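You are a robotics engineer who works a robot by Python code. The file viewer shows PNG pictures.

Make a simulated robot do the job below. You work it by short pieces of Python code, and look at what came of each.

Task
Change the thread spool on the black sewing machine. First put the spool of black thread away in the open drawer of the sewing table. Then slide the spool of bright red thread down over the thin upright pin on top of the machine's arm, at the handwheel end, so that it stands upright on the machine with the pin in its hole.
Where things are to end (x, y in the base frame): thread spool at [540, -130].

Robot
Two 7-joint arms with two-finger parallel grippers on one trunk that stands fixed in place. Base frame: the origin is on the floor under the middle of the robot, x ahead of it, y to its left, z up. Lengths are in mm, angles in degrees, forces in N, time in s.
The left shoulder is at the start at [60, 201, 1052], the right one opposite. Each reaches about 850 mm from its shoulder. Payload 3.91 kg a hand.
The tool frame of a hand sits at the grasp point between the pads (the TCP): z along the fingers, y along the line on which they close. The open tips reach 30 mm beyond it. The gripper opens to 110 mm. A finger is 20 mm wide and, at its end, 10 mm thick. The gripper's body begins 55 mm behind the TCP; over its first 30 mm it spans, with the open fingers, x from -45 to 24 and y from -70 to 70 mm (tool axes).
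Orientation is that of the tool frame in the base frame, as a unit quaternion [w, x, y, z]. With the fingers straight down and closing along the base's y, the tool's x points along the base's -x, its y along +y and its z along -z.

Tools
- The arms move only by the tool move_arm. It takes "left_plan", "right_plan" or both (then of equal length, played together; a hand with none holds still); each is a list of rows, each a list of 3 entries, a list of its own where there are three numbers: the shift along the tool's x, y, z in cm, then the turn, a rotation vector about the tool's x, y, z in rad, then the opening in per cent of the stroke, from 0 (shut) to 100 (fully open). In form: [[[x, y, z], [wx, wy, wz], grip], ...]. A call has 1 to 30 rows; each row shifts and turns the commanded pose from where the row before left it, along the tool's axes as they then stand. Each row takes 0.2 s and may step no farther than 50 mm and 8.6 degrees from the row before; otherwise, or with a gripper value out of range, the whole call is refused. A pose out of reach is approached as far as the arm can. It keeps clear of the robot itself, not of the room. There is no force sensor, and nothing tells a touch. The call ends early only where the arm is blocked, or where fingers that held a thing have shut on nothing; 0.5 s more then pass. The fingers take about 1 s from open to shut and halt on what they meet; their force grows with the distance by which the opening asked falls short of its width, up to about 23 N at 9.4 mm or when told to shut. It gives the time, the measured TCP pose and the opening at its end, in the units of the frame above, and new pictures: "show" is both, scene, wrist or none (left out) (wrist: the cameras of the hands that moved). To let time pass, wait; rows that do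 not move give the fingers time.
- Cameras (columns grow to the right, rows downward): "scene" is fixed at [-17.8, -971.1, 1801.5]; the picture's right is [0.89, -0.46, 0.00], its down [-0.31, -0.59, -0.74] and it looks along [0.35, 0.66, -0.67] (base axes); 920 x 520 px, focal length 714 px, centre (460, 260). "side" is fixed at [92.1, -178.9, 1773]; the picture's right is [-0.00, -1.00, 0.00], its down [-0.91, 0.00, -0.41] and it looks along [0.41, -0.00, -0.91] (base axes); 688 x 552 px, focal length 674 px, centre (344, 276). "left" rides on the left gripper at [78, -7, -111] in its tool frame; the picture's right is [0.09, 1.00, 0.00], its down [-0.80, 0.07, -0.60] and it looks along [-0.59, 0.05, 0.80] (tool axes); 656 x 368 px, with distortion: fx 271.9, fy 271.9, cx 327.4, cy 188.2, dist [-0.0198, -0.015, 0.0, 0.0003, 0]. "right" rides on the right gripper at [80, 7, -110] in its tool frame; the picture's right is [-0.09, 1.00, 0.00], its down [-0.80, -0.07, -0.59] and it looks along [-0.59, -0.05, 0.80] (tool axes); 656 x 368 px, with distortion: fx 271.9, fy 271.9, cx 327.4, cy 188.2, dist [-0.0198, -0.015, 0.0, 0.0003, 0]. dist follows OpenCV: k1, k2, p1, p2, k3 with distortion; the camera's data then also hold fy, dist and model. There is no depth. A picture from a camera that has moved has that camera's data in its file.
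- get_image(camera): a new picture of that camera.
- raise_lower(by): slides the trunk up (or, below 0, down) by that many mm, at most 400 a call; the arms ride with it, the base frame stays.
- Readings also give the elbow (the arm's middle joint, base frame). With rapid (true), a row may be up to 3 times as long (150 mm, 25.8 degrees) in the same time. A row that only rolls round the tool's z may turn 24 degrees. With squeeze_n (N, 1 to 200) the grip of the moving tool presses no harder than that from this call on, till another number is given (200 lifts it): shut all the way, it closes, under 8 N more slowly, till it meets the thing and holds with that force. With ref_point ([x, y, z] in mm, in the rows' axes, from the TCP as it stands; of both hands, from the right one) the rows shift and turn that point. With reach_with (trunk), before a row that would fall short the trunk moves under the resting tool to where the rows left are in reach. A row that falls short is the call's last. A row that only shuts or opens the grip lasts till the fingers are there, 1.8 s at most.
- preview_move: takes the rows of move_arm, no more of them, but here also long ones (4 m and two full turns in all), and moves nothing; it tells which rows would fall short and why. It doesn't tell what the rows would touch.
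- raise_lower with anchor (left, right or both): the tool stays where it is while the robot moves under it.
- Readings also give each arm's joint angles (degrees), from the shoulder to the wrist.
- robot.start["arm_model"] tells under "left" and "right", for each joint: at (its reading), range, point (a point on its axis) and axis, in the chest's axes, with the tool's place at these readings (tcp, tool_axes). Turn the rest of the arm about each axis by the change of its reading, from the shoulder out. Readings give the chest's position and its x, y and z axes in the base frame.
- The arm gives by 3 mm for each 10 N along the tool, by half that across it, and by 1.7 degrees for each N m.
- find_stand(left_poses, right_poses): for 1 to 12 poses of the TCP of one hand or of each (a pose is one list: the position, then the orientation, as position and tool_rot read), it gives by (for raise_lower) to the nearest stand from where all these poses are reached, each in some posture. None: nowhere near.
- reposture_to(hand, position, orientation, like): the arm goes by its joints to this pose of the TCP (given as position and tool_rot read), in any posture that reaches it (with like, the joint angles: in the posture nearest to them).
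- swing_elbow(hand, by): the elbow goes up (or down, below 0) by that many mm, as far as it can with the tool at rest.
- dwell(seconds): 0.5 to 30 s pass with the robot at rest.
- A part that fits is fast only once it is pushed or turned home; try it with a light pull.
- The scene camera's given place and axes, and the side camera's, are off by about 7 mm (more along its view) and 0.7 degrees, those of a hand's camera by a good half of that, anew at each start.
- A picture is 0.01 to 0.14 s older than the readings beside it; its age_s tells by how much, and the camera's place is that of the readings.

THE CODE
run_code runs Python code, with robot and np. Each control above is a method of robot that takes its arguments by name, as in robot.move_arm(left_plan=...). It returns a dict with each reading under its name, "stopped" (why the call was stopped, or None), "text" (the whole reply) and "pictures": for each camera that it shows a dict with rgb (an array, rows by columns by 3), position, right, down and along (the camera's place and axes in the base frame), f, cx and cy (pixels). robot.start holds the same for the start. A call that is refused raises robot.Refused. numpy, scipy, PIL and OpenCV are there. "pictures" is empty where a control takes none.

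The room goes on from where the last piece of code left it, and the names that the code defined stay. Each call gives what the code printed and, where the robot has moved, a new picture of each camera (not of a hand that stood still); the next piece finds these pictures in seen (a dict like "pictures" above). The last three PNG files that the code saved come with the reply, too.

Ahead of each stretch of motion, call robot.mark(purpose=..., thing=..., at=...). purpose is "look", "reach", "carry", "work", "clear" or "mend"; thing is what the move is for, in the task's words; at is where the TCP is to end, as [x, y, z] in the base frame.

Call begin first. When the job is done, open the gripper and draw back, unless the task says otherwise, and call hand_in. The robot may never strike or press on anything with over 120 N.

Request:
begin()

```text
The code runs in /workdir/runs/start0.
t: 0.0
left_position: [443.8, -44.4, 1191.2]
left_tool_rot: [-0.001, -0.001, 1.0, 0.0]
left_grip_width: 110.0
left_joint angles: [-43.2, 37.6, -1.5, 57.5, -14.0, 98.3, 41.4]
left_elbow: [209.0, 161.9, 1350.7]
right_position: [345.7, -330.3, 1272.7]
right_tool_rot: [0.0, 0.0, 1.0, 0.001]
right_grip_width: 109.9
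right_joint angles: [34.5, -1.8, 38.1, 71.3, -20.2, 110.1, -3.4]
right_elbow: [50.9, -310.7, 1372.1]
trunk travel left (down, up): [-496.0, 94.0]
chest position: [2.1, -1.3, 1051.9]
chest axes: [[1.0, -0.0002, -0.0014], [0.0002, 1.0, 0.0009], [0.0014, -0.0009, 1.0]]
at 0 s; pictures: scene, right, left, side
```

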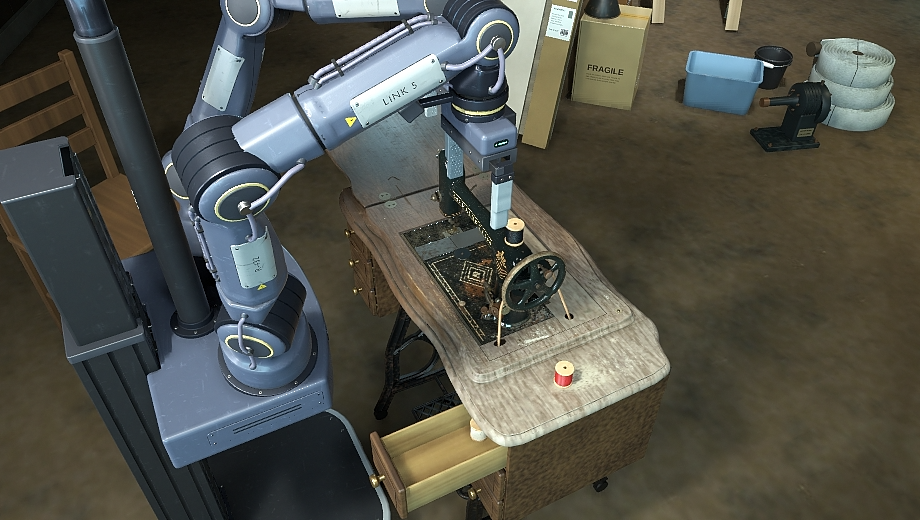

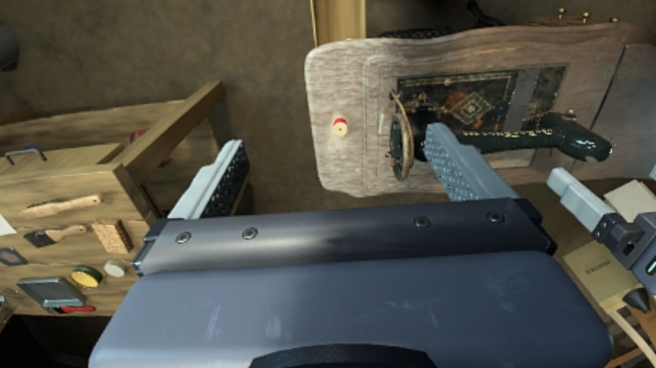

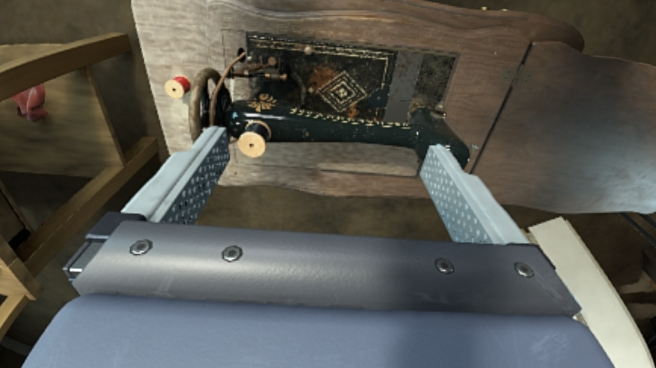

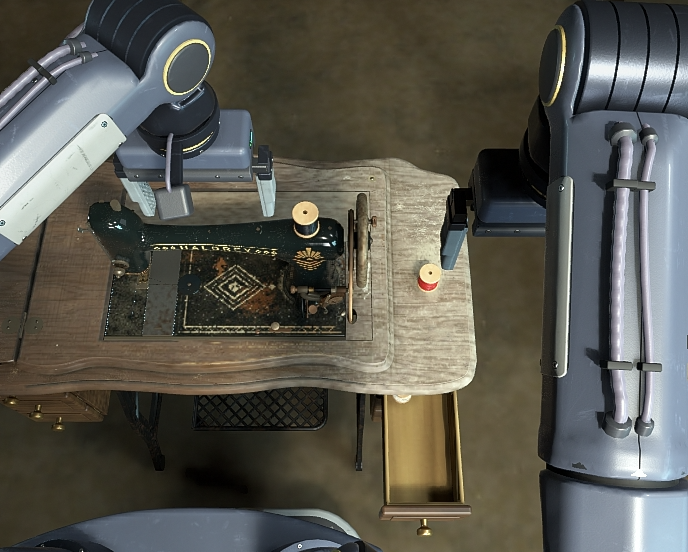

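```python
from PIL import Image
import cv2
S=robot.start
print(S.keys())
P=S['pictures']
for k,v in P.items():
    print(k,{a:b for a,b in v.items() if a!='rgb'})
print(S['arm_model'])
def crop(pic,box,s,name):
    im=Image.fromarray(pic['rgb'] if isinstance(pic,dict) else pic).crop(box)
    im=im.resize((im.width*s,im.height*s),Image.BICUBIC); im.save(name)
crop(P['scene'],(440,190,620,410),5,'a.png')
crop(P['side'],(270,180,490,320),5,'b.png')
crop(P['scene'],(350,380,550,520),5,'c.png')
```

```text
dict_keys(['stopped', 'text', 't', 'left_position', 'left_tool_rot', 'left_grip_width', 'left_joint angles', 'left_elbow', 'right_position', 'right_tool_rot', 'right_grip_width', 'right_joint angles', 'right_elbow', 'trunk travel left (down, up)', 'chest position', 'chest axes', 'pictures', 'arm_model'])
scene {'position': array([ -17.8, -971.1, 1801.5]), 'right': array([ 0.8857, -0.4643,  0.    ]), 'down': array([-0.3105, -0.5923, -0.7435]), 'along': array([ 0.3452,  0.6585, -0.6688]), 'f': 714.3, 'cx': 460.0, 'cy': 260.0, 'age_s': 0.09}
right {'position': array([ 266. , -322.9, 1382.3]), 'right': array([0.0895, 0.9959, 0.0011]), 'down': array([ 0.8007, -0.0726,  0.5947]), 'along': array([ 0.5924, -0.0524, -0.804 ]), 'f': 271.9, 'cx': 327.4, 'cy': 188.2, 'fy': 271.9, 'dist': array([-0.0198, -0.015 ,  0.    ,  0.0003,  0.    ]), 'model': 'radial', 'age_s': 0.085}
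left {'position': array([ 364.1,  -50.9, 1303.5]), 'right': array([-0.0864,  0.9963,  0.0023]), 'down': array([0.8013, 0.0681, 0.5944]), 'along': array([ 0.592 ,  0.0533, -0.8042]), 'f': 271.9, 'cx': 327.4, 'cy': 188.2, 'fy': 271.9, 'dist': array([-0.0198, -0.015 ,  0.    ,  0.0003,  0.    ]), 'model': 'radial', 'age_s': 0.081}
side {'position': array([  92.1, -178.9, 1773. ]), 'right': array([-0.0038, -1.    ,  0.    ]), 'down': array([-0.9124,  0.0035, -0.4092]), 'along': array([ 0.4092, -0.0016, -0.9125]), 'f': 674.3, 'cx': 344.0, 'cy': 276.0, 'age_s': 0.113}
{'left': {'at': [-43.17, 37.61, -1.54, 57.51, -14.03, 98.28, 41.43], 'range': [[-129.0, 129.0], [-84.0, 118.0], [-147.0, 147.0], [2.0, 152.0], [-164.0, 164.0], [-115.0, 115.0], [-172.0, 172.0]], 'point': [[58.7, 147.0, -151.0], [58.5, 202.3, 0.1], [103.5, 190.2, 90.2], [208.5, 161.9, 300.3], [282.5, 96.5, 314.9], [439.9, -42.4, 345.9], [440.0, -42.5, 275.9]], 'axis': [[-0.0013, 0.3437, 0.9391], [0.6845, 0.6849, -0.2497], [-0.4438, 0.1197, -0.8881], [0.6688, 0.7039, -0.2393], [-0.7415, 0.6548, -0.146], [0.6619, 0.7496, 0.0006], [-0.002, 0.0009, 1.0]], 'slides': [False, False, False, False, False, False, False], 'tcp': [440.3, -42.6, 140.9], 'tool_axes': [[-1.0, 0.0002, -0.002], [0.0002, 1.0, -0.0009], [0.002, -0.0009, -1.0]]}, 'right': {'at': [34.52, -1.76, 38.09, 71.34, -20.15, 110.1, -3.4], 'range': [[-129.0, 129.0], [-84.0, 118.0], [-147.0, 147.0], [2.0, 152.0], [-164.0, 164.0], [-115.0, 115.0], [-172.0, 172.0]], 'point': [[58.7, -145.4, -150.7], [58.5, -200.5, 0.5], [55.8, -233.5, 96.3], [49.5, -310.5, 320.0], [143.0, -316.1, 354.5], [341.7, -328.1, 427.8], [341.9, -328.1, 357.8]], 'axis': [[0.0013, 0.3421, -0.9397], [0.5663, 0.7742, 0.2826], [-0.0267, -0.3255, 0.9452], [-0.0625, 0.9442, 0.3234], [0.9367, -0.0563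, 0.3455], [0.06, 0.9982, 0.0001], [0.002, 0.0, -1.0]], 'slides': [False, False, False, False, False, False, False], 'tcp': [342.2, -328.1, 222.8], 'tool_axes': [[-1.0, 0.0006, -0.002], [0.0006, 1.0, 0.0], [0.002, 0.0, -1.0]]}}
at 0 s; pictures: a.png, b.png, c.png
```

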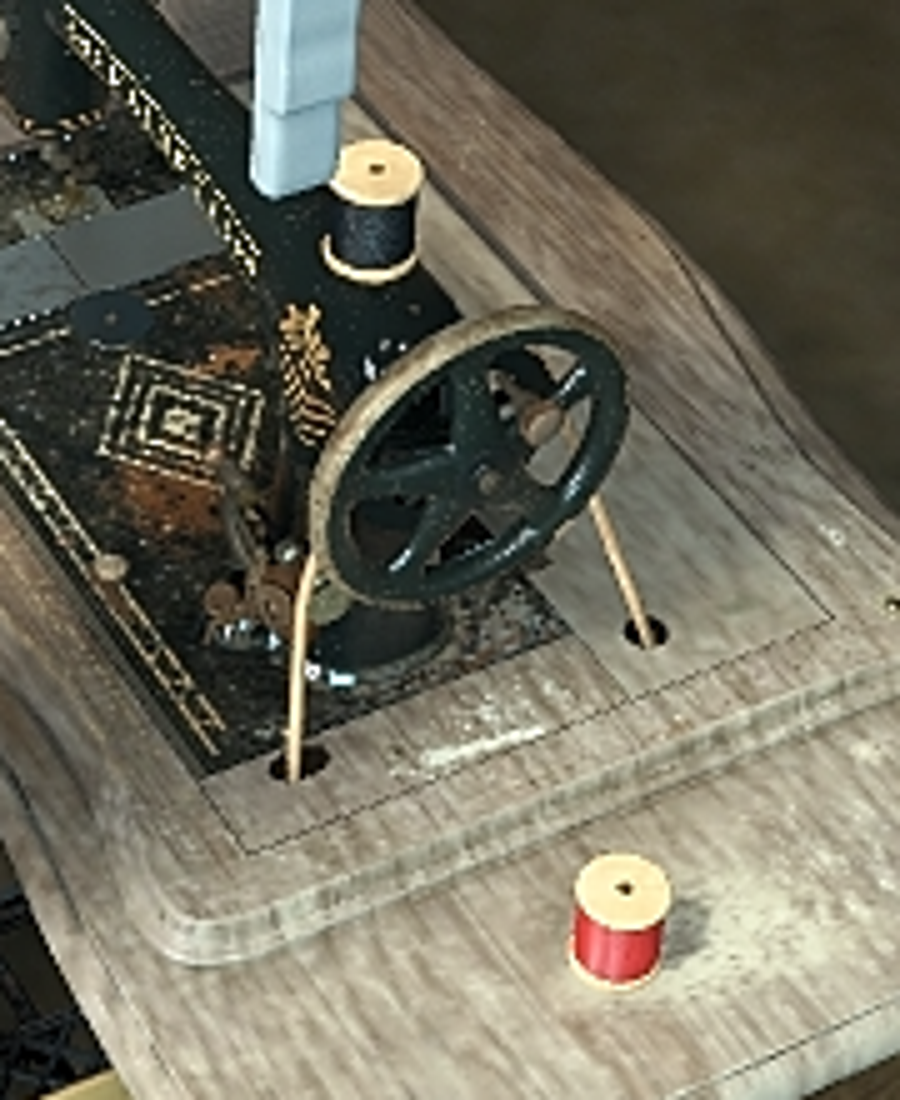

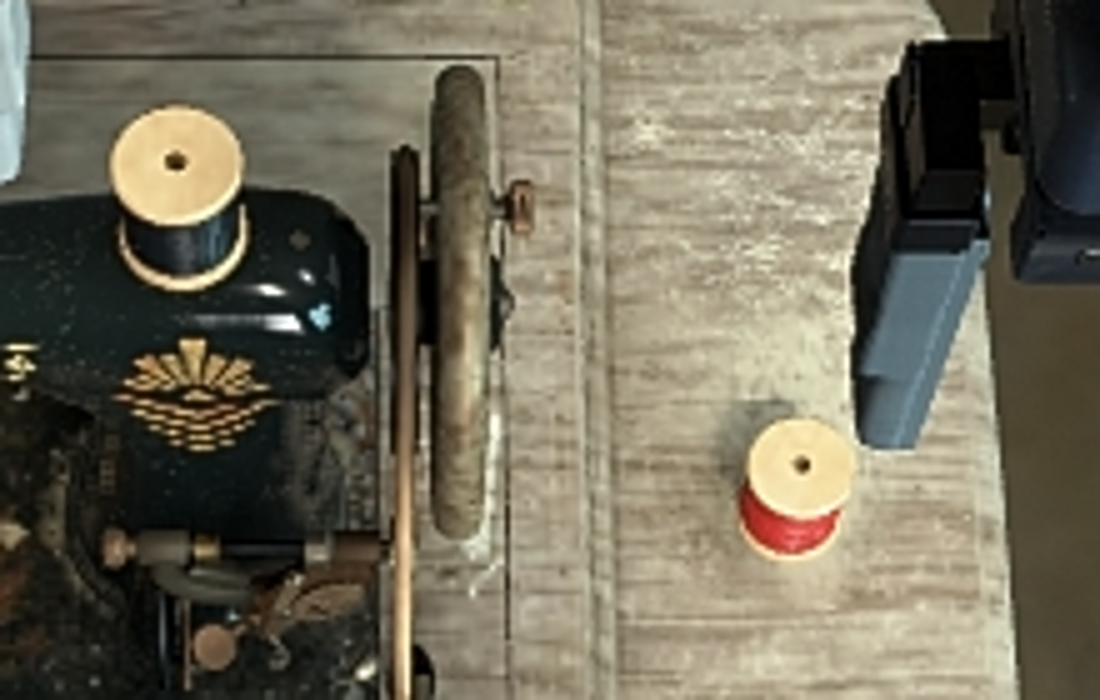

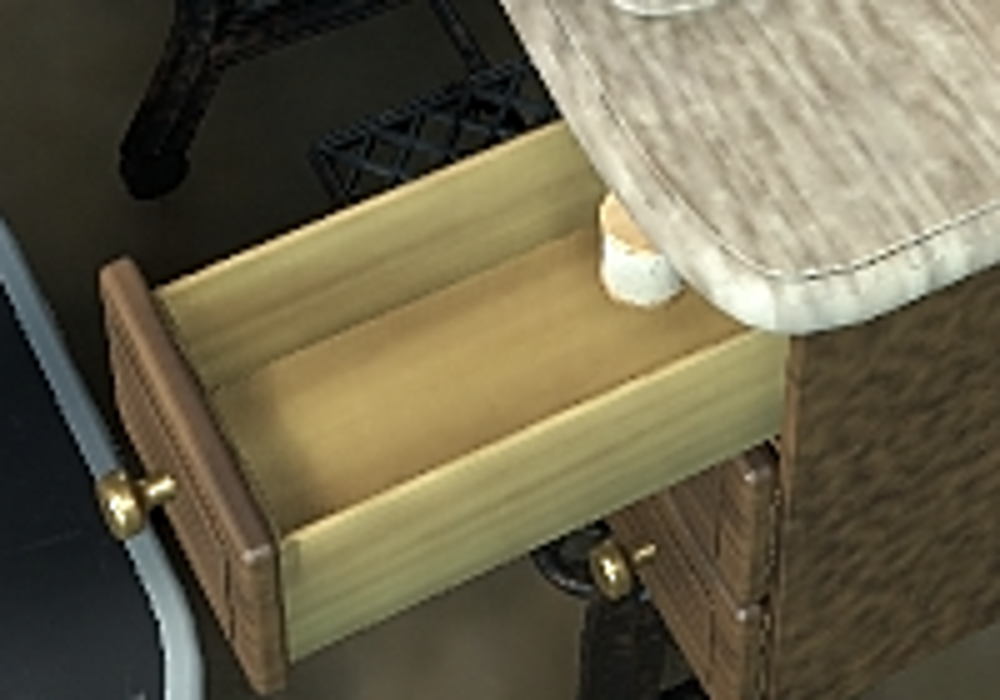

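```python
crop(P['left'],(150,40,310,180),7,'a.png')
crop(P['right'],(290,0,450,200),6,'b.png')
crop(P['side'],(360,370,490,550),6,'c.png')
```

```text
at 0 s; pictures: a.png, b.png, c.png
```

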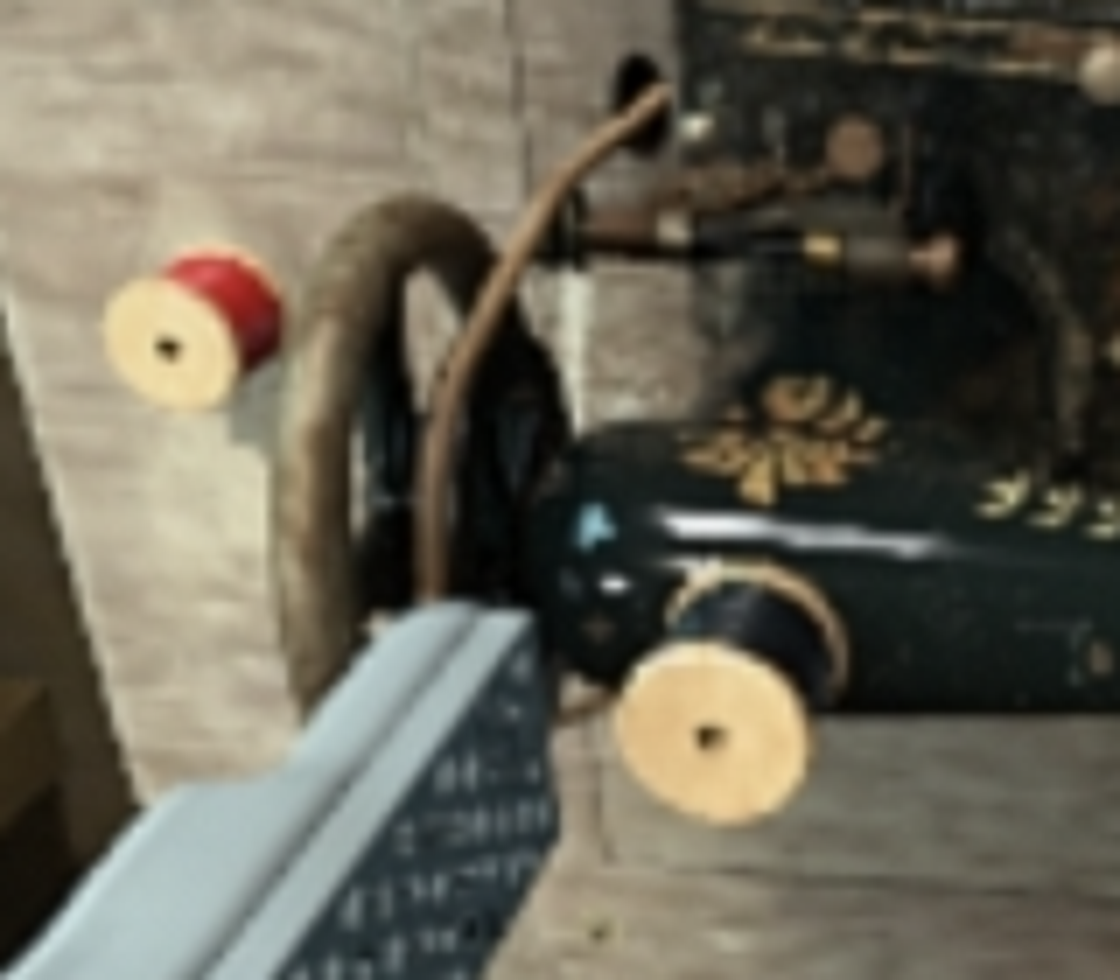

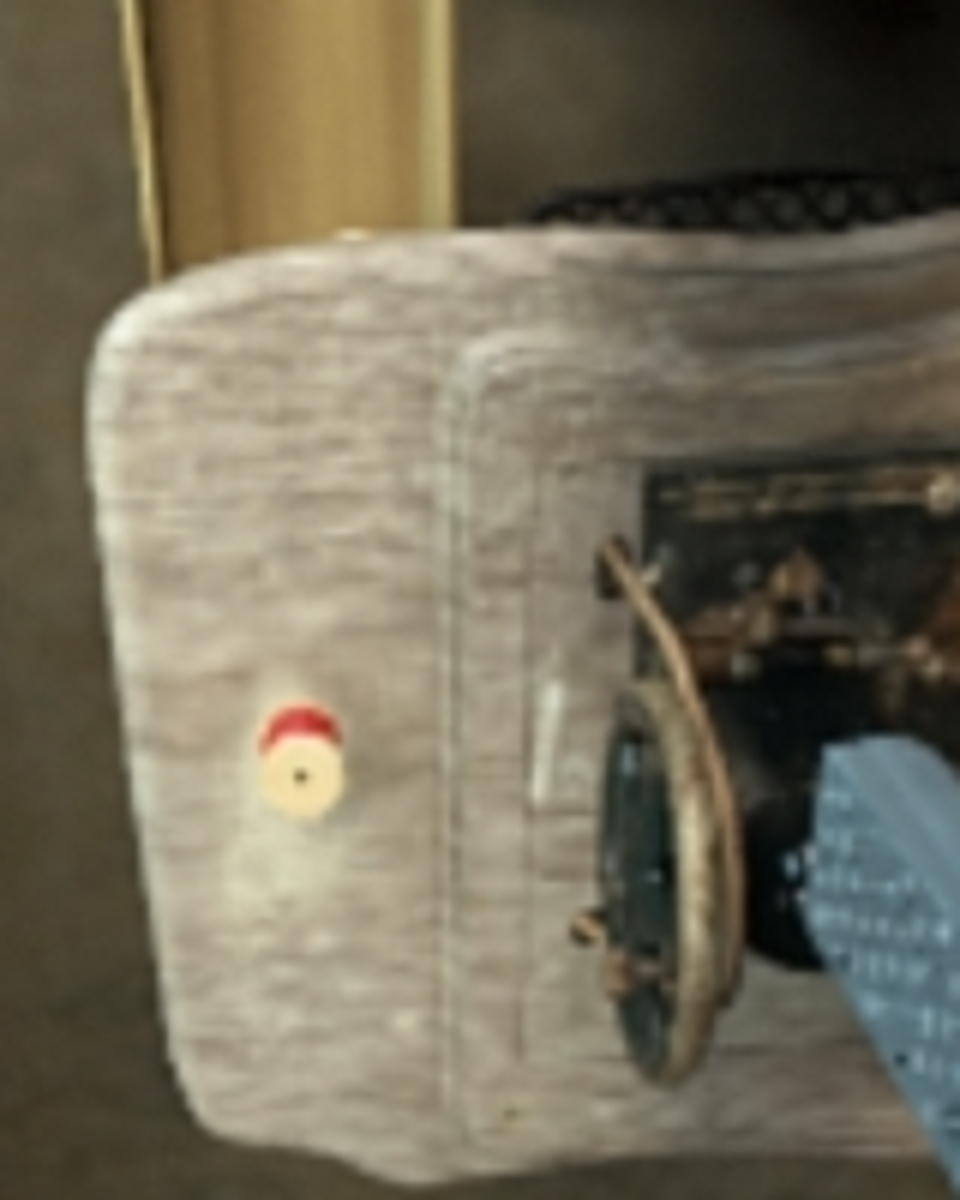

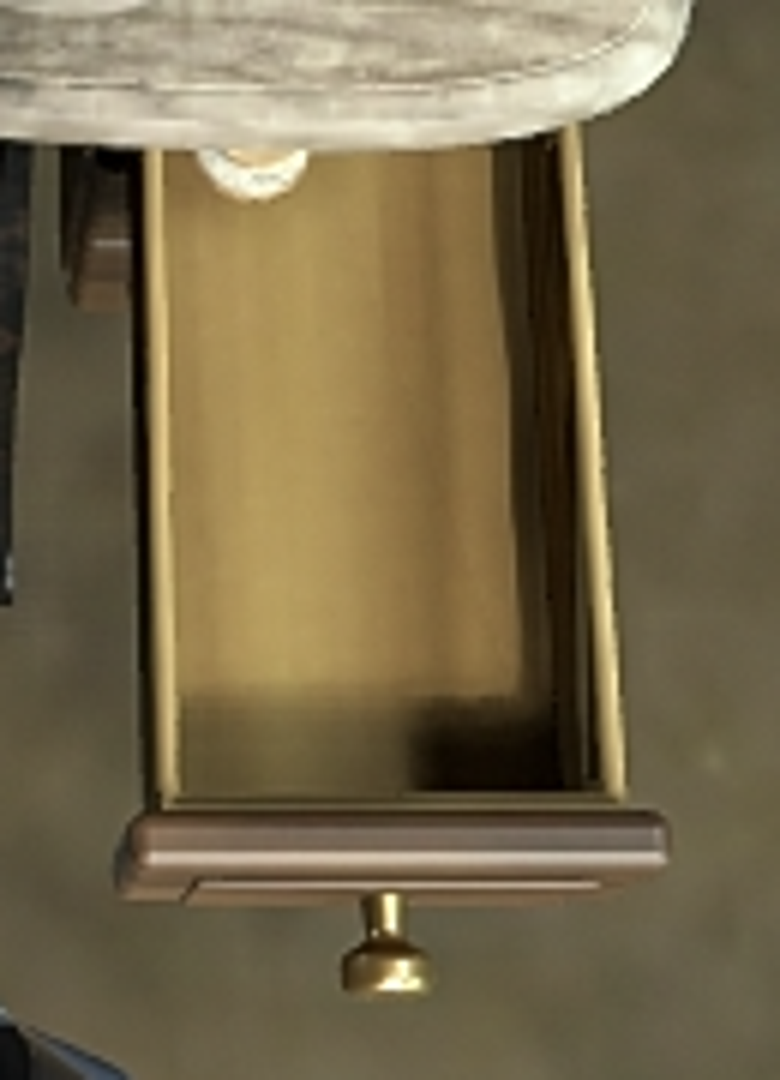

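```python
from scipy.spatial.transform import Rotation as Rot
def ray(p,uv):
    u,v=uv
    if 'dist' in p:
        K=np.array([[p['f'],0,p['cx']],[0,p['fy'],p['cy']],[0,0,1.]])
        x,y=cv2.undistortPoints(np.array([[[u,v]]],float),K,np.array(p['dist'],float))[0,0]
    else:
        x,y=(u-p['cx'])/p['f'],(v-p['cy'])/p['f']
    d=x*np.array(p['right'])+y*np.array(p['down'])+np.array(p['along'])
    return np.array(p['position'],float),d/np.linalg.norm(d)
def proj(p,X):
    X=np.atleast_2d(X)-np.array(p['position'])
    c=np.stack([X@p['right'],X@p['down'],X@p['along']],1)
    if 'dist' in p:
        K=np.array([[p['f'],0,p['cx']],[0,p['fy'],p['cy']],[0,0,1.]])
        return cv2.projectPoints(c.astype(float),np.zeros(3),np.zeros(3),K,np.array(p['dist'],float))[0][:,0].squeeze()
    return (c[:,:2]/c[:,2:]*p['f']+[p['cx'],p['cy']]).squeeze()
def tri(obs):
    A=np.zeros((3,3));b=np.zeros(3)
    for p,uv in obs:
        o,d=ray(p,uv);M=np.eye(3)-np.outer(d,d);A+=M;b+=M@o
    X=np.linalg.solve(A,b)
    return X.round(1),[ (proj(p,X)-uv).round(1) for p,uv in obs]
def onz(p,uv,z):
    o,d=ray(p,uv);return o+d*(z-o[2])/d[2]
sc,sd,L,Rr=P['scene'],P['side'],P['left'],P['right']
blk=[(sc,(440+377/5,190+169/5)),(sd,(270+176/5,180+161/5)),(L,(150+710/7,40+737/7))]
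red=[(sc,(440+624/5,190+888/5)),(sd,(270+802/5,180+465/5)),(L,(150+168/7,40+347/7)),(Rr,(290+301/6,776/6))]
print(tri(blk));print(tri(blk[:2]));print(tri(red));print(tri(red[:2]))
hole=[(sc,(440+299/5,190+762/5)),(L,(150+641/7,40+104/7)),(Rr,(290+612/6,568/6))]
print('belt hole',tri(hole))
print('knob',tri([(sc,(350+122/5,380+503/5)),(sd,(360+387/6,370+970/6))]))
print('drawer FR top',tri([(sc,(350+285/5,380+540/5)),(sd,(360+620/6,370+800/6))]))
print('drawer FL top',tri([(sc,(350+158/5,380+292/5)),(sd,(360+168/6,370+803/6))]))
```

```text
(array([ 534.9, -131.4,  990.7]), [array([-0. , -0.5]), array([1.8, 0.7]), array([1.4, 0.4])])
(array([ 537.3, -128.8,  987.1]), [array([ 0.3, -0.2]), array([-0. ,  0.5])])
(array([ 537.1, -319.6,  789.7]), [array([-0.8, -0.7]), array([0.4, 0.4]), array([ 1.4, -0.5]), array([-1.3,  1. ])])
(array([ 539.3, -319.5,  786.3]), [array([0., 0.]), array([0. , 0.1])])
belt hole (array([ 473.2, -195.9,  766.1]), [array([-0.8, -0. ]), array([0.3, 0. ]), array([-0.7,  0.6])])
knob (array([ 159.6, -302.7,  671.6]), [array([-1.5,  0.5]), array([ 0.2, -1.9])])
drawer FR top (array([ 197.9, -360.1,  703.1]), [array([-1.7,  0.7]), array([ 0.2, -2.1])])
drawer FL top (array([ 198.5, -246.5,  699.3]), [array([-1.9,  0.7]), array([ 0.3, -2.5])])
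at 0 s; pictures: none, as the robot has not moved
```

```python
def q2R(q): return Rot.from_quat([q[1],q[2],q[3],q[0]])
DOWN=q2R([0,0,1,0])
cmd={h:[np.array(S[h+'_position'],float),q2R(S[h+'_tool_rot']),100.] for h in('left','right')}
def rows_from(start,poses):
    p,R,g=start;rows=[]
    for p2,R2,g2 in poses:
        rows.append([(R.inv().apply(p2-p)/10).tolist(),(R.inv()*R2).as_rotvec().tolist(),float(np.clip(g2,0,100))]);p,R=p2,R2
    return rows
def path(start,pts,n,R1=None,g1=None,gspan=(0,1),rspan=(0,1),rad=40,ease=0.25):
    p0,R0,g0=start
    R1=R0 if R1 is None else R1; g1=g0 if g1 is None else g1
    W=[np.array(p0,float)]+[np.array(p,float) for p in pts]
    C=[W[0]]
    for i in range(1,len(W)-1):
        a,b,c=W[i-1],W[i],W[i+1]
        r=rad[i-1] if hasattr(rad,'__len__') else rad
        la,lc=np.linalg.norm(b-a),np.linalg.norm(c-b)
        s=b+(a-b)/la*min(r,la*(1 if i==1 else .5));e=b+(c-b)/lc*min(r,lc*(1 if i==len(W)-2 else .5))
        C+=[(1-t)**2*s+2*t*(1-t)*b+t*t*e for t in np.linspace(0,1,20)]
    C.append(W[-1]);C=np.array(C)
    s=np.r_[0,np.cumsum(np.linalg.norm(np.diff(C,axis=0),axis=1)+1e-9)]
    t=(np.arange(n)+.5)/n
    v=np.minimum(1,np.minimum(t,1-t)/ease) if ease else np.ones(n)
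    u=np.cumsum(v)/v.sum()
    rv=(R0.inv()*R1).as_rotvec();out=[]
    for x in u:
        p=np.array([np.interp(x*s[-1],s,C[:,k]) for k in range(3)])
        fr=np.clip((x-rspan[0])/(rspan[1]-rspan[0]),0,1);fg=np.clip((x-gspan[0])/(gspan[1]-gspan[0]),0,1)
        out.append([p,R0*Rot.from_rotvec(rv*fr),g0+(g1-g0)*fg])
    return out
log=[]
def go(right=None,left=None,**kw):
    a={}
    if right is not None:a['right_plan']=rows_from(cmd['right'],right)
    if left is not None:a['left_plan']=rows_from(cmd['left'],left)
    r=robot.move_arm(**a,**kw)
    if right is not None:cmd['right']=list(right[-1])
    if left is not None:cmd['left']=list(left[-1])
    log.append(r)
    print('stopped',r['stopped'],'t',r['t'],'R',r['right_position'],r['right_tool_rot'],r['right_grip_width'],'cmd',cmd['right'][0].round(1),'J',r['right_joint angles'],'chest',r.get('chest position'))
    return r
print('table edge',onz(sd,(360+400/6,370+150/6),738))
print('wheel rim',tri([(sc,(440+487/5,190+482/5)),(sd,(270+508/5,180+300/5))]))
for z in (630,640,650):
    print(z,'floor-left wall',onz(sc,(350+400/5,380+312/5),z).round(),'white',onz(sc,(350+642/5,380+278/5),z).round())
for z in (945,950,955): print(z,proj(sc,[537.3-17.5*.55,-128.8-17.5*.83,z])*5-[440*5,190*5],proj(sd,[537.3-17.5,-128.8,z])*5-[270*5,180*5])
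for z in (745,750): print(z,proj(sc,[539.3-17.5*.65,-319.5-17.5*.76,z])*5-[440*5,190*5],proj(sd,[539.3-17.5,-319.5,z])*5-[270*5,180*5])
pr=path(cmd['right'],[[520,-150,1130],[536,-130,1060]],14,DOWN,60,rad=60)
pl=path(cmd['left'],[[420,130,1200]],9);pl+= [pl[-1]]*5
print(robot.preview_move(right_plan=rows_from(cmd['right'],pr),left_plan=rows_from(cmd['left'],pl))['text'])
W=[[536,-130,1060],[536,-130,982],[536,-130,1050],[400,-200,1040],[280,-303,850],[280,-303,672],[280,-303,850],[538,-320,860],[538,-320,782],[538,-320,1060],[536,-130,1060]]
pp=[[np.array(cmd['right'][0]),DOWN,60]]+[[np.array(w,float),DOWN,60] for w in W]
print(robot.preview_move(right_plan=rows_from(cmd['right'],pp),left_plan=rows_from(cmd['left'],[pl[-1]]*len(pp)))['text'])
```

```text
table edge [ 352.46399089 -308.78915826  738.        ]
wheel rim (array([ 534. , -220.1,  910.1]), [array([ 0.7, -0.4]), array([-0.1,  1. ])])
630 floor-left wall [ 294. -252.  630.] white [ 383. -282.  630.]
640 floor-left wall [ 292. -259.  640.] white [ 380. -288.  640.]
650 floor-left wall [ 289. -265.  650.] white [ 377. -294.  650.]
945 [370.11865324 287.51349473] [182.57970406 294.33606527]
950 [370.8119504  277.16250369] [181.65618682 285.97123627]
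955 [371.50881561 266.7582414 ] [180.72352321 277.52356333]
745 [607.73538004 996.24379926] [790.5405835  565.05771004]
750 [609.02953734 987.77089347] [792.2698646  559.19043193]
every row is in reach
every row is in reach
at 0 s; pictures: scene, side
```

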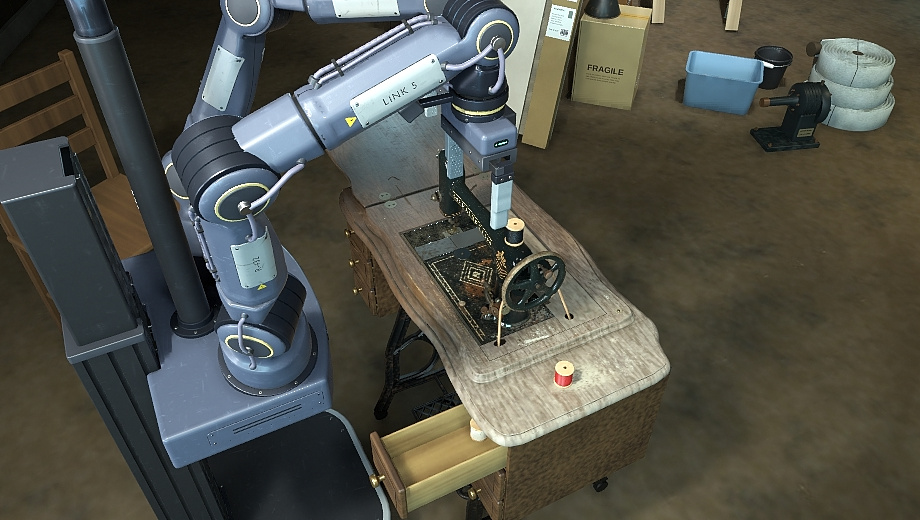

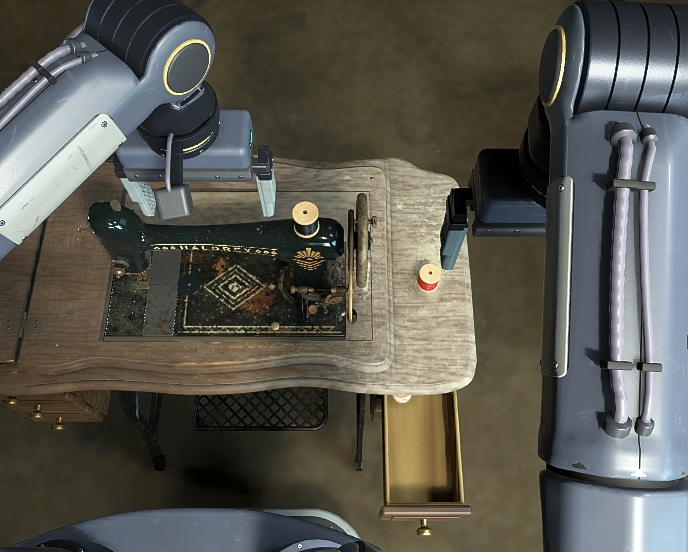

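```python
pr=path(cmd['right'],[[528,-138,1120],[536,-130,1055]],14,DOWN,58,rad=60)
pl=path(cmd['left'],[[485,90,1120]],8);pl+= [pl[-1]]*6
print(robot.preview_move(right_plan=rows_from(cmd['right'],pr),left_plan=rows_from(cmd['left'],pl))['text'])
robot.mark(purpose='reach',thing='spool of black thread',at=[536,-130,982])
r1=go(pr,pl,show='both')
print(r1['text'])
```

```text
every row is in reach
stopped None t 4.2 R [534.4, -128.8, 1056.5] [0.002, -0.002, 1.0, -0.003] 63.3 cmd [ 536. -130. 1055.] J [5.9, 40.8, 39.3, 73.2, -42.5, 86.0, 35.8] chest [2.4, 0.2, 1051.8]
t: 4.2
left_position: [484.7, 90.2, 1119.5]
left_tool_rot: [-0.001, -0.001, 1.0, 0.001]
left_grip_width: 110.0
left_joint angles: [-28.5, 29.0, -5.0, 75.1, -16.0, 84.6, 26.6]
left_elbow: [201.9, 231.9, 1356.0]
right_position: [534.4, -128.8, 1056.5]
right_tool_rot: [0.002, -0.002, 1.0, -0.003]
right_grip_width: 63.3
right_joint angles: [5.9, 40.8, 39.3, 73.2, -42.5, 86.0, 35.8]
right_elbow: [278.7, -311.5, 1283.7]
left joints allow a turn about the tool's z of: [210.0, -200.0]
right joints allow a turn about the tool's z of: [150.0, -220.0]
trunk travel left (down, up): [-496.0, 94.0]
chest position: [2.4, 0.2, 1051.8]
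chest axes: [[1.0, 0.0, -0.0022], [0.0, 1.0, 0.0002], [0.0022, -0.0002, 1.0]]
at 4 s; pictures: scene, right, left, side
```

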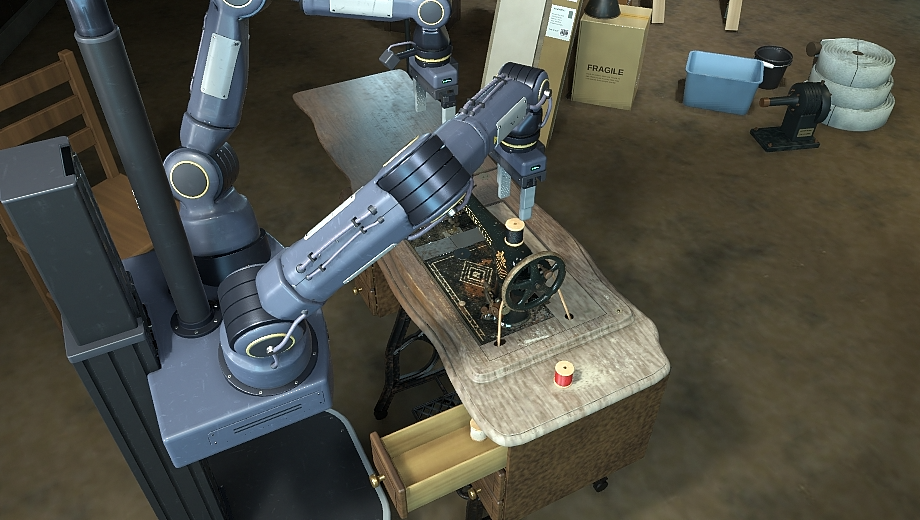

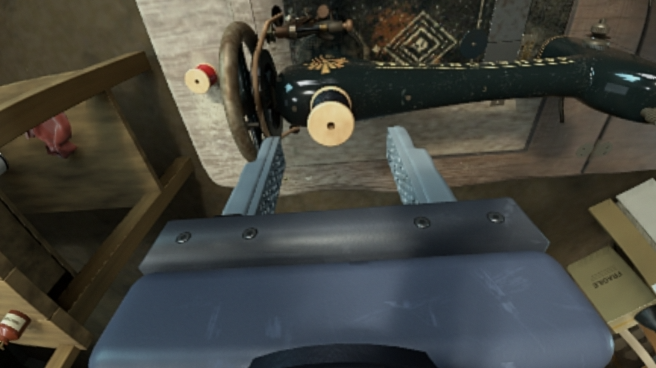

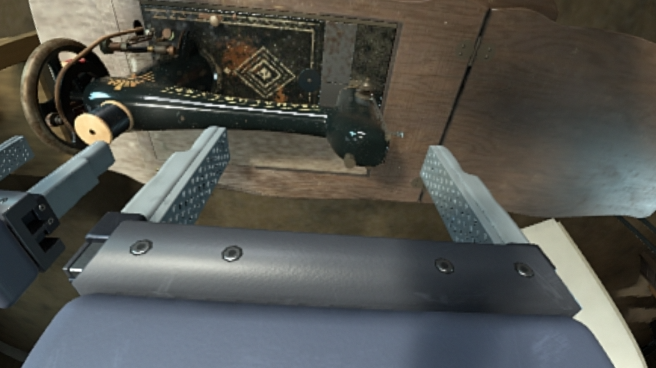

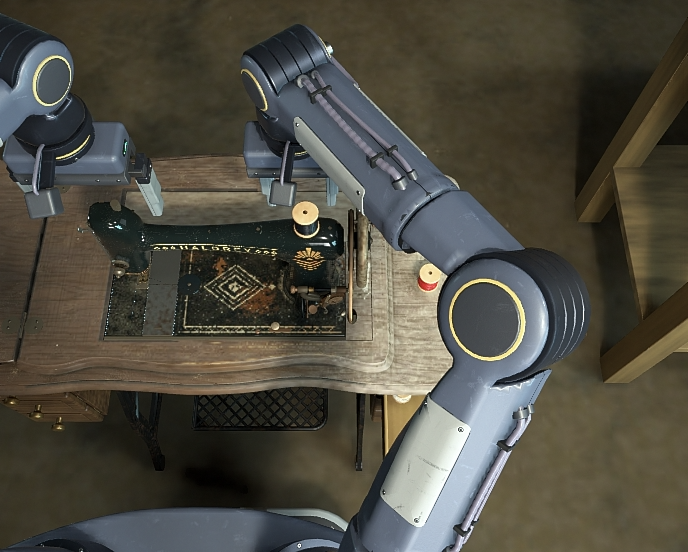

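```python
V1=dict(seen)
for k in('right','left'):print({a:b for a,b in V1[k].items() if a!='rgb'}); print({a:b for a,b in r1['pictures'][k].items() if a!='rgb'})
crop(V1['right'],(250,60,430,180),6,'a.png')
crop(V1['left'],(40,70,180,180),7,'b.png')
crop(V1['side'],(240,150,380,270),7,'c.png')
```

```text
{'position': array([ 454. , -121.6, 1165.5]), 'right': array([ 0.0849,  0.9964, -0.0039]), 'down': array([ 0.7997, -0.0658,  0.5968]), 'along': array([ 0.5943, -0.0539, -0.8024]), 'f': 271.9, 'cx': 327.4, 'cy': 188.2, 'fy': 271.9, 'dist': array([-0.0198, -0.015 ,  0.    ,  0.0003,  0.    ]), 'model': 'radial', 'age_s': 0.099}
{'position': array([ 454. , -121.6, 1165.5]), 'right': array([ 0.0849,  0.9964, -0.0039]), 'down': array([ 0.7997, -0.0658,  0.5968]), 'along': array([ 0.5943, -0.0539, -0.8024]), 'f': 271.9, 'cx': 327.4, 'cy': 188.2, 'fy': 271.9, 'dist': array([-0.0198, -0.015 ,  0.    ,  0.0003,  0.    ]), 'model': 'radial', 'age_s': 0.099}
{'position': array([ 405.1,   82.8, 1231.9]), 'right': array([-8.540e-02,  9.964e-01,  7.000e-04]), 'down': array([0.8019, 0.0682, 0.5936]), 'along': array([ 0.5913,  0.0513, -0.8048]), 'f': 271.9, 'cx': 327.4, 'cy': 188.2, 'fy': 271.9, 'dist': array([-0.0198, -0.015 ,  0.    ,  0.0003,  0.    ]), 'model': 'radial', 'age_s': 0.095}
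{'position': array([ 405.1,   82.8, 1231.9]), 'right': array([-8.540e-02,  9.964e-01,  7.000e-04]), 'down': array([0.8019, 0.0682, 0.5936]), 'along': array([ 0.5913,  0.0513, -0.8048]), 'f': 271.9, 'cx': 327.4, 'cy': 188.2, 'fy': 271.9, 'dist': array([-0.0198, -0.015 ,  0.    ,  0.0003,  0.    ]), 'model': 'radial', 'age_s': 0.095}
at 4 s; pictures: a.png, b.png, c.png
```

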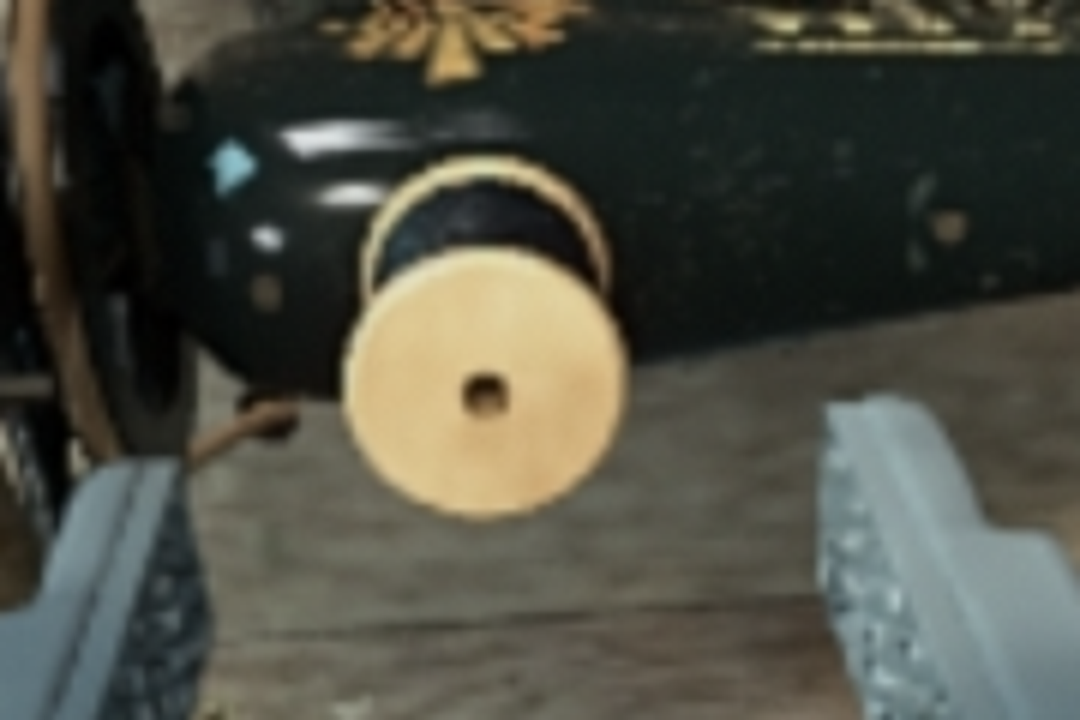

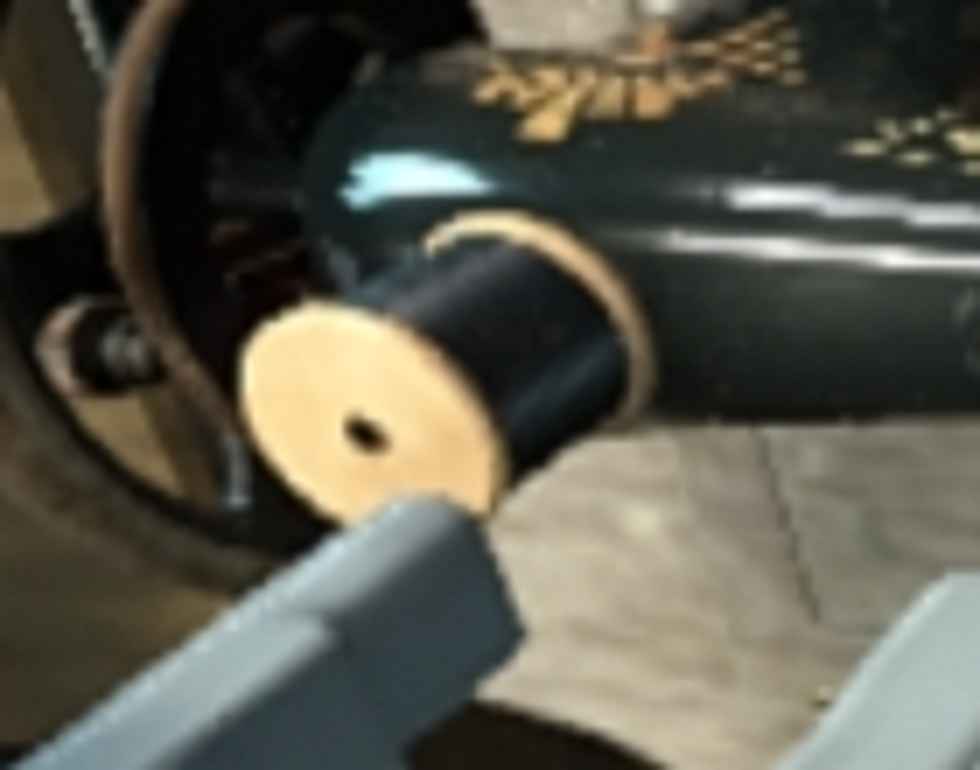

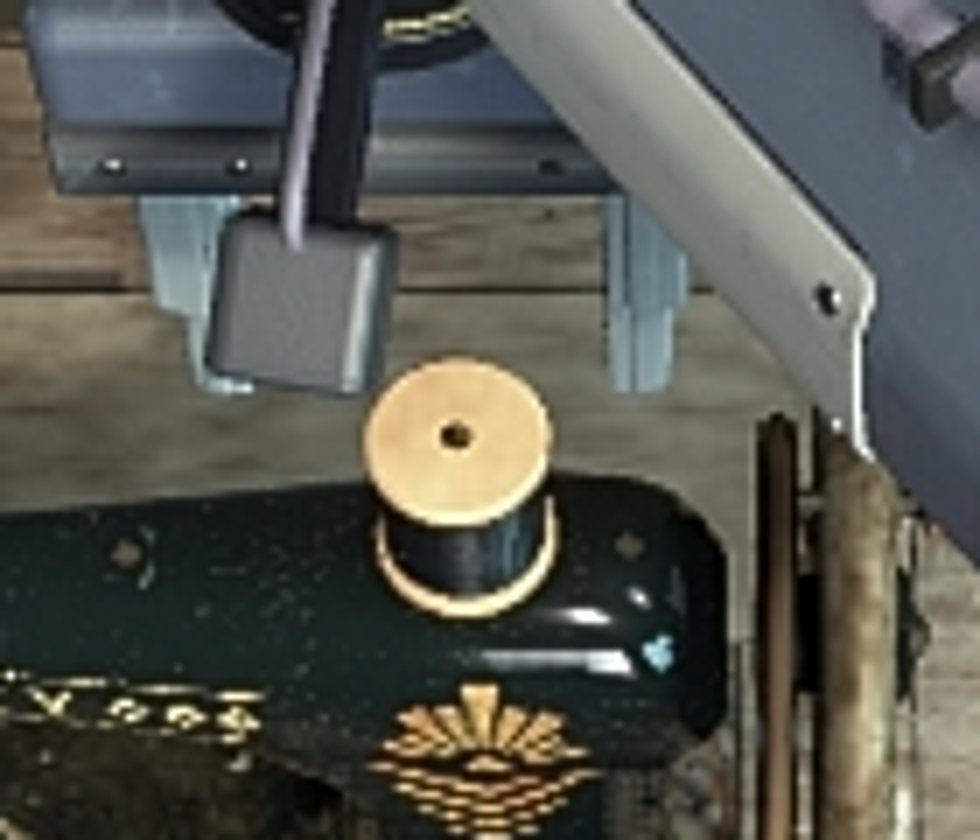

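```python
def montage(items,name,s=10,h=16,cols=4):
    tiles=[]
    for p,uv in items:
        u,v=int(round(uv[0])),int(round(uv[1]))
        im=Image.fromarray(p['rgb']).crop((u-h,v-h,u+h,v+h)).resize((2*h*s,2*h*s),Image.BICUBIC)
        a=np.array(im).copy();c=(int((uv[0]-u+h)*s),int((uv[1]-v+h)*s))
        cv2.drawMarker(a,c,(0,255,0),cv2.MARKER_CROSS,14,1)
        cv2.putText(a,'%.1f,%.1f'%tuple(uv),(3,14),0,.5,(0,255,255),1)
        a[-1]=255;a[:,-1]=255;tiles.append(a)
    while len(tiles)%cols:tiles.append(np.zeros_like(tiles[0]))
    Image.fromarray(np.vstack([np.hstack(tiles[i:i+cols]) for i in range(0,len(tiles),cols)])).save(name)
R1,L1=V1['right'],V1['left']
montage([(R1,(196.5,81)),(R1,(276,11)),(L1,(138,25)),(sd,(351,317)),(Rr,(243,140)),(Rr,(426,125)),(R1,(280.5,136.5)),(R1,(387.7,127.3)),(L1,(214,21)),(L,(308,50)),(Rr,(447,82)),(sd,(275,326))],'a.png')
def tool2base(r,h,x): return np.array(r[h+'_position'])+q2R(r[h+'_tool_rot']).apply(x)
for s_ in(-1,1):
    print(proj(R1,tool2base(r1,'right',[10,s_*31.65,30])),proj(Rr,tool2base(S,'right',[10,s_*55,30])),proj(sd,tool2base(r1,'right',[10,s_*31.65,30])))
print(240+610/7,150+391/7,240+253/7)
print(tri(blk+[(R1,(331,125.8)),(L1,(92,131.9))]))
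```

```text
[270.85866714 146.65171589] [230.69519201 148.90718904] [328.38080899 205.91008484]
[382.0853197  137.56817006] [423.53545661 133.26166703] [278.64711589 206.39905473]
327.1428571428571 205.85714285714286 276.14285714285717
(array([ 532.2, -131. ,  993.6]), [array([-1.4, -1.5]), array([1.3, 1.4]), array([ 1.1, -0.4]), array([-6.6,  4.4]), array([3.7, 0.3])])
at 4 s; pictures: a.png
```

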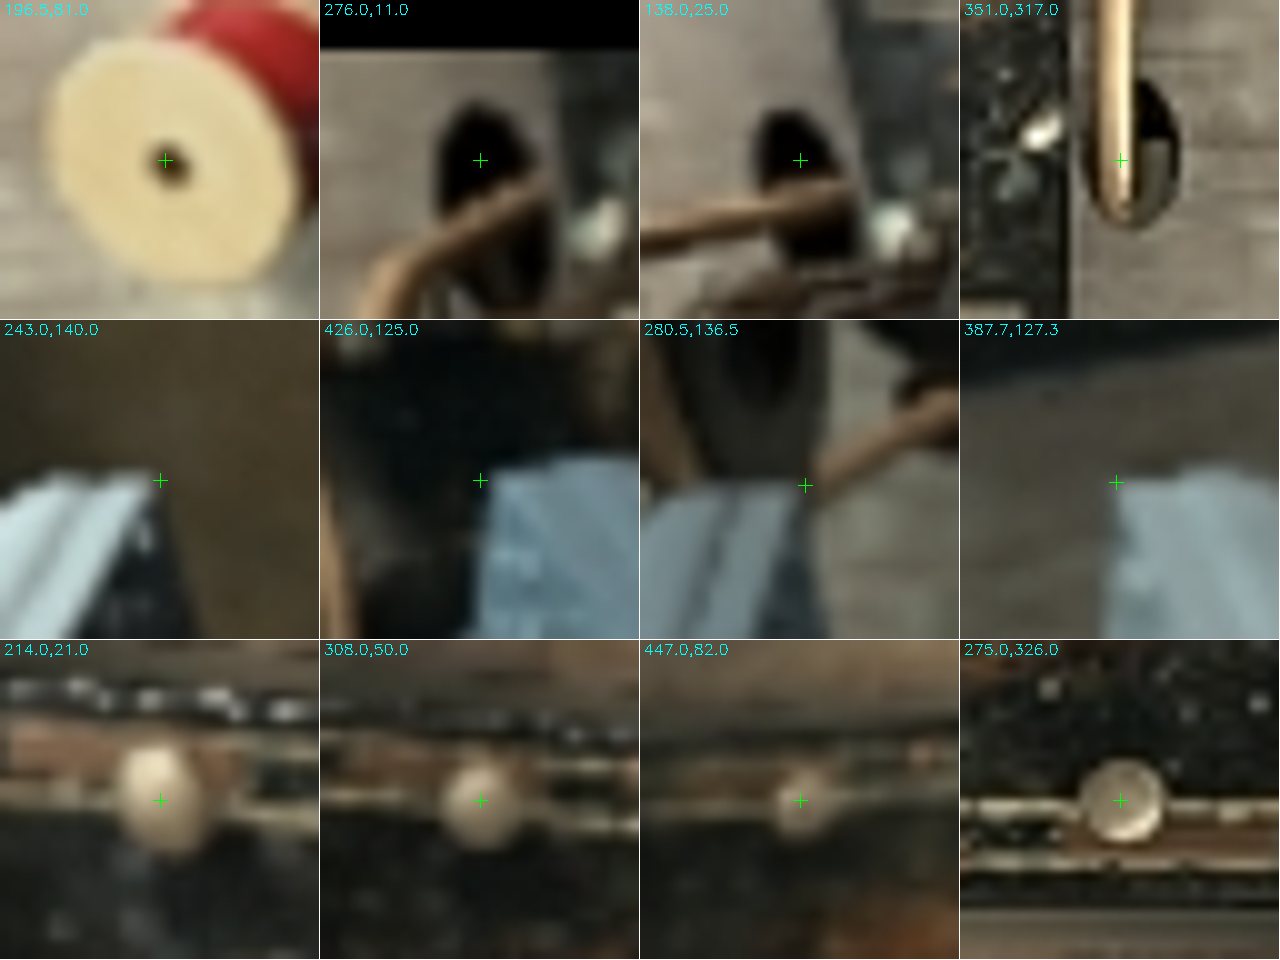

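```python
from scipy.optimize import least_squares
# views: name -> (camera id, picture, reading)
views={'sc':('scene',sc,None),'sd':('side',sd,None),'L0':('left',L,S),'R0':('right',Rr,S),'L1':('left',L1,r1),'R1':('right',R1,r1)}
obs={
'blk':{'sc':(515.4,223.8),'sd':(305.2,212.2),'L0':(251.5,145.3),'R1':(331.0,125.9),'L1':(92.0,131.9)},
'red':{'sc':red[0][1],'sd':red[1][1],'L0':red[2][1],'R0':red[3][1],'R1':(196.9,81.6)},
'dotA':{'sd':(240+628/7,150+545/7),'R1':(250+266/6,60+293/6),'L0':(150+598/7,40+628/7)},
'dotB':{'sd':(240+126/7,150+553/7),'R1':(250+948/6,60+227/6),'L0':(150+1100/7,40+660/7)},
'belt':{'sc':hole[0][1],'L0':hole[1][1],'R0':hole[2][1],'sd':(352.2,316.4),'R1':(277.5,15.8),'L1':(138.7,28.2)},
'stud':{'sc':(440+110/5,190+568/5),'sd':(275.3,326.1),'L0':(308.1,50.6),'R0':(447.2,82.4),'L1':(214.2,21)},
}
# points fixed to the right tool: (view, reading view, side, half opening, uv)
tips=[('R0','R0',-1,55,(242.5,139.6)),('R0','R0',1,55,(426.9,124.0)),('R1','R1',-1,31.75,(280.5,136.1)),('R1','R1',1,31.75,(387.5,127.1)),
      ('sd','R1',-1,31.75,(327.1,205.9)),('sd','R1',1,31.75,(276.5,206.0))]
def camM(p): return np.array([p['right'],p['down'],p['along']],float).T
def adj(p,d,e=np.zeros(6),c=None):
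    M=Rot.from_matrix(camM(p)).as_matrix();pos=np.array(p['position'])+M@d[:3];M=M@Rot.from_rotvec(np.radians(d[3:])).as_matrix()
    if c is not None:
        E=Rot.from_rotvec(np.radians(e[3:])).as_matrix();pos=c+E@(pos-c)+e[:3];M=E@M
    q=dict(p);q.update(position=pos,right=M[:,0],down=M[:,1],along=M[:,2]);return q
def BA(verbose=True,ps=.4,rs=.12):
    cams=['scene','side','left','right'];hv=[v for v in views if views[v][2] is not None];pts=list(obs)
    X0=[tri([(views[v][1],uv) for v,uv in obs[k].items()])[0] for k in pts]
    def unpack(x):
        C={c:x[6*i:6*i+6] for i,c in enumerate(cams)};o=24
        E={v:x[o+6*i:o+6*i+6] for i,v in enumerate(hv)};o+=6*len(hv)
        X={k:x[o+3*i:o+3*i+3] for i,k in enumerate(pts)}
        V={v:adj(p,C[c],E.get(v,np.zeros(6)),None if r is None else np.array(r[c+'_position'])) for v,(c,p,r) in views.items()}
        return C,E,X,V,x[-3:]
    def res(x):
        C,E,X,V,T=unpack(x);r=[]
        for k in pts:
            for v,uv in obs[k].items(): r+=list((proj(V[v],X[k])-uv)/.35)
        for v,rv,s_,w,uv in tips:
            rd=views[rv][2];Y=np.array(rd['right_position'])+E[rv][:3]+Rot.from_rotvec(np.radians(E[rv][3:])).apply(q2R(rd['right_tool_rot']).apply([10+T[0],s_*(w+T[1]),30+T[2]]))
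            r+=list((proj(V[v],Y)-uv)/.6)
        for c in cams: r+=list(C[c]/([5,5,8,.5,.5,.5] if c in('scene','side') else [3,3,4,.3,.3,.3]))
        for v in hv: r+=list(E[v]/([ps]*3+[rs]*3))
        return np.r_[r,T/[1,.5,1]]
    x0=np.r_[np.zeros(24+6*len(hv)),np.ravel(X0),0,0,0]
    s=least_squares(res,x0,loss='soft_l1',f_scale=2);C,E,X,V,T=unpack(s.x)
    sdv=np.sqrt(np.diag(np.linalg.inv(s.jac.T@s.jac)));o=24+6*len(hv)
    if verbose:
        print('cost',s.cost,'T',T.round(1))
        for c in cams:print(c,C[c].round(2))
        for v in hv:print(v,E[v].round(2))
        for i,k in enumerate(pts):print(k,X[k].round(1),'+-',sdv[o+3*i:o+3*i+3].round(1),{v:tuple((proj(V[v],X[k])-uv).round(1).tolist()) for v,uv in obs[k].items()})
    return C,E,X,V,T
C,E,X,V,T=BA()
def circ(c,r,n=90,R=None):
    a=np.linspace(0,2*np.pi,n);q=np.c_[r*np.cos(a),r*np.sin(a),0*a]
    return np.array(c)+(q if R is None else R.apply(q))
def overlay(p,curves,box,s,name):
    im=Image.fromarray(p['rgb']).crop(box);a=np.array(im.resize((im.width*s,im.height*s),Image.BICUBIC)).copy()
    for c in curves:
        uv=(np.atleast_2d(proj(p,np.array(c,float)))-box[:2])*s
        cv2.polylines(a,[uv.round().astype(np.int32)],False,(0,255,0),1)
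    Image.fromarray(a).save(name)
b=X['blk'];cs=[circ(b,17.5),circ(b,3),circ(b-[0,0,40],17.5)]
overlay(V['R1'],cs,(290,70,380,160),9,'a.png');overlay(V['L1'],cs,(60,85,150,160),9,'b.png');overlay(V['sc'],cs,(490,205,540,260),12,'c.png')
```

```text
cost 16.836197963011365 T [0.4 0.1 0.2]
scene [-0.32  0.11 -6.81 -0.04  0.06 -0.23]
side [ 0.68  1.13 12.92  0.14  0.09 -0.22]
left [-1.28 -0.2   8.11  0.12  0.32 -0.2 ]
right [-4.08  6.77 -7.5   0.01 -0.16  0.11]
L0 [-0.01 -0.21 -0.02 -0.05  0.01 -0.01]
R0 [-0.02  0.11  0.    0.09  0.01  0.04]
L1 [ 0.04  0.19 -0.02  0.07  0.01  0.06]
R1 [-0.01 -0.08  0.06 -0.07  0.01 -0.07]
blk [ 536.5 -131.5  988.6] +- [1.4 0.5 2.1] {'sc': (-0.1, -0.0), 'sd': (0.0, 0.1), 'L0': (-0.1, 0.2), 'R1': (-0.0, -0.1), 'L1': (0.1, 0.1)}
red [ 542.9 -320.6  783.4] +- [1.7 1.2 2.7] {'sc': (0.2, 0.0), 'sd': (-0.0, -0.1), 'L0': (0.2, -0.0), 'R0': (0.2, 0.1), 'R1': (-0.2, -0.2)}
dotA [ 536.8 -163.1  945.7] +- [1.6 0.7 2.8] {'sd': (0.1, -0.2), 'R1': (0.1, -0.0), 'L0': (-0.1, -0.2)}
dotB [538.2 -63.9 938.9] +- [1.6 0.8 2.8] {'sd': (0.1, 0.1), 'R1': (0.1, 0.2), 'L0': (-0.1, -0.1)}
belt [ 477.2 -195.7  760.9] +- [1.6 1.  2.8] {'sc': (-0.3, 0.1), 'L0': (-0.1, 0.1), 'R0': (0.1, -0.2), 'sd': (-0.2, 0.1), 'R1': (-0.1, 0.1), 'L1': (-0.1, 0.3)}
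stud [458.3 -75.8 769.1] +- [1.6 1.  2.9] {'sc': (0.2, -0.1), 'sd': (0.1, -0.1), 'L0': (-0.1, 0.0), 'R0': (-0.1, 0.1), 'L1': (0.2, -0.3)}
at 4 s; pictures: a.png, b.png, c.png
```

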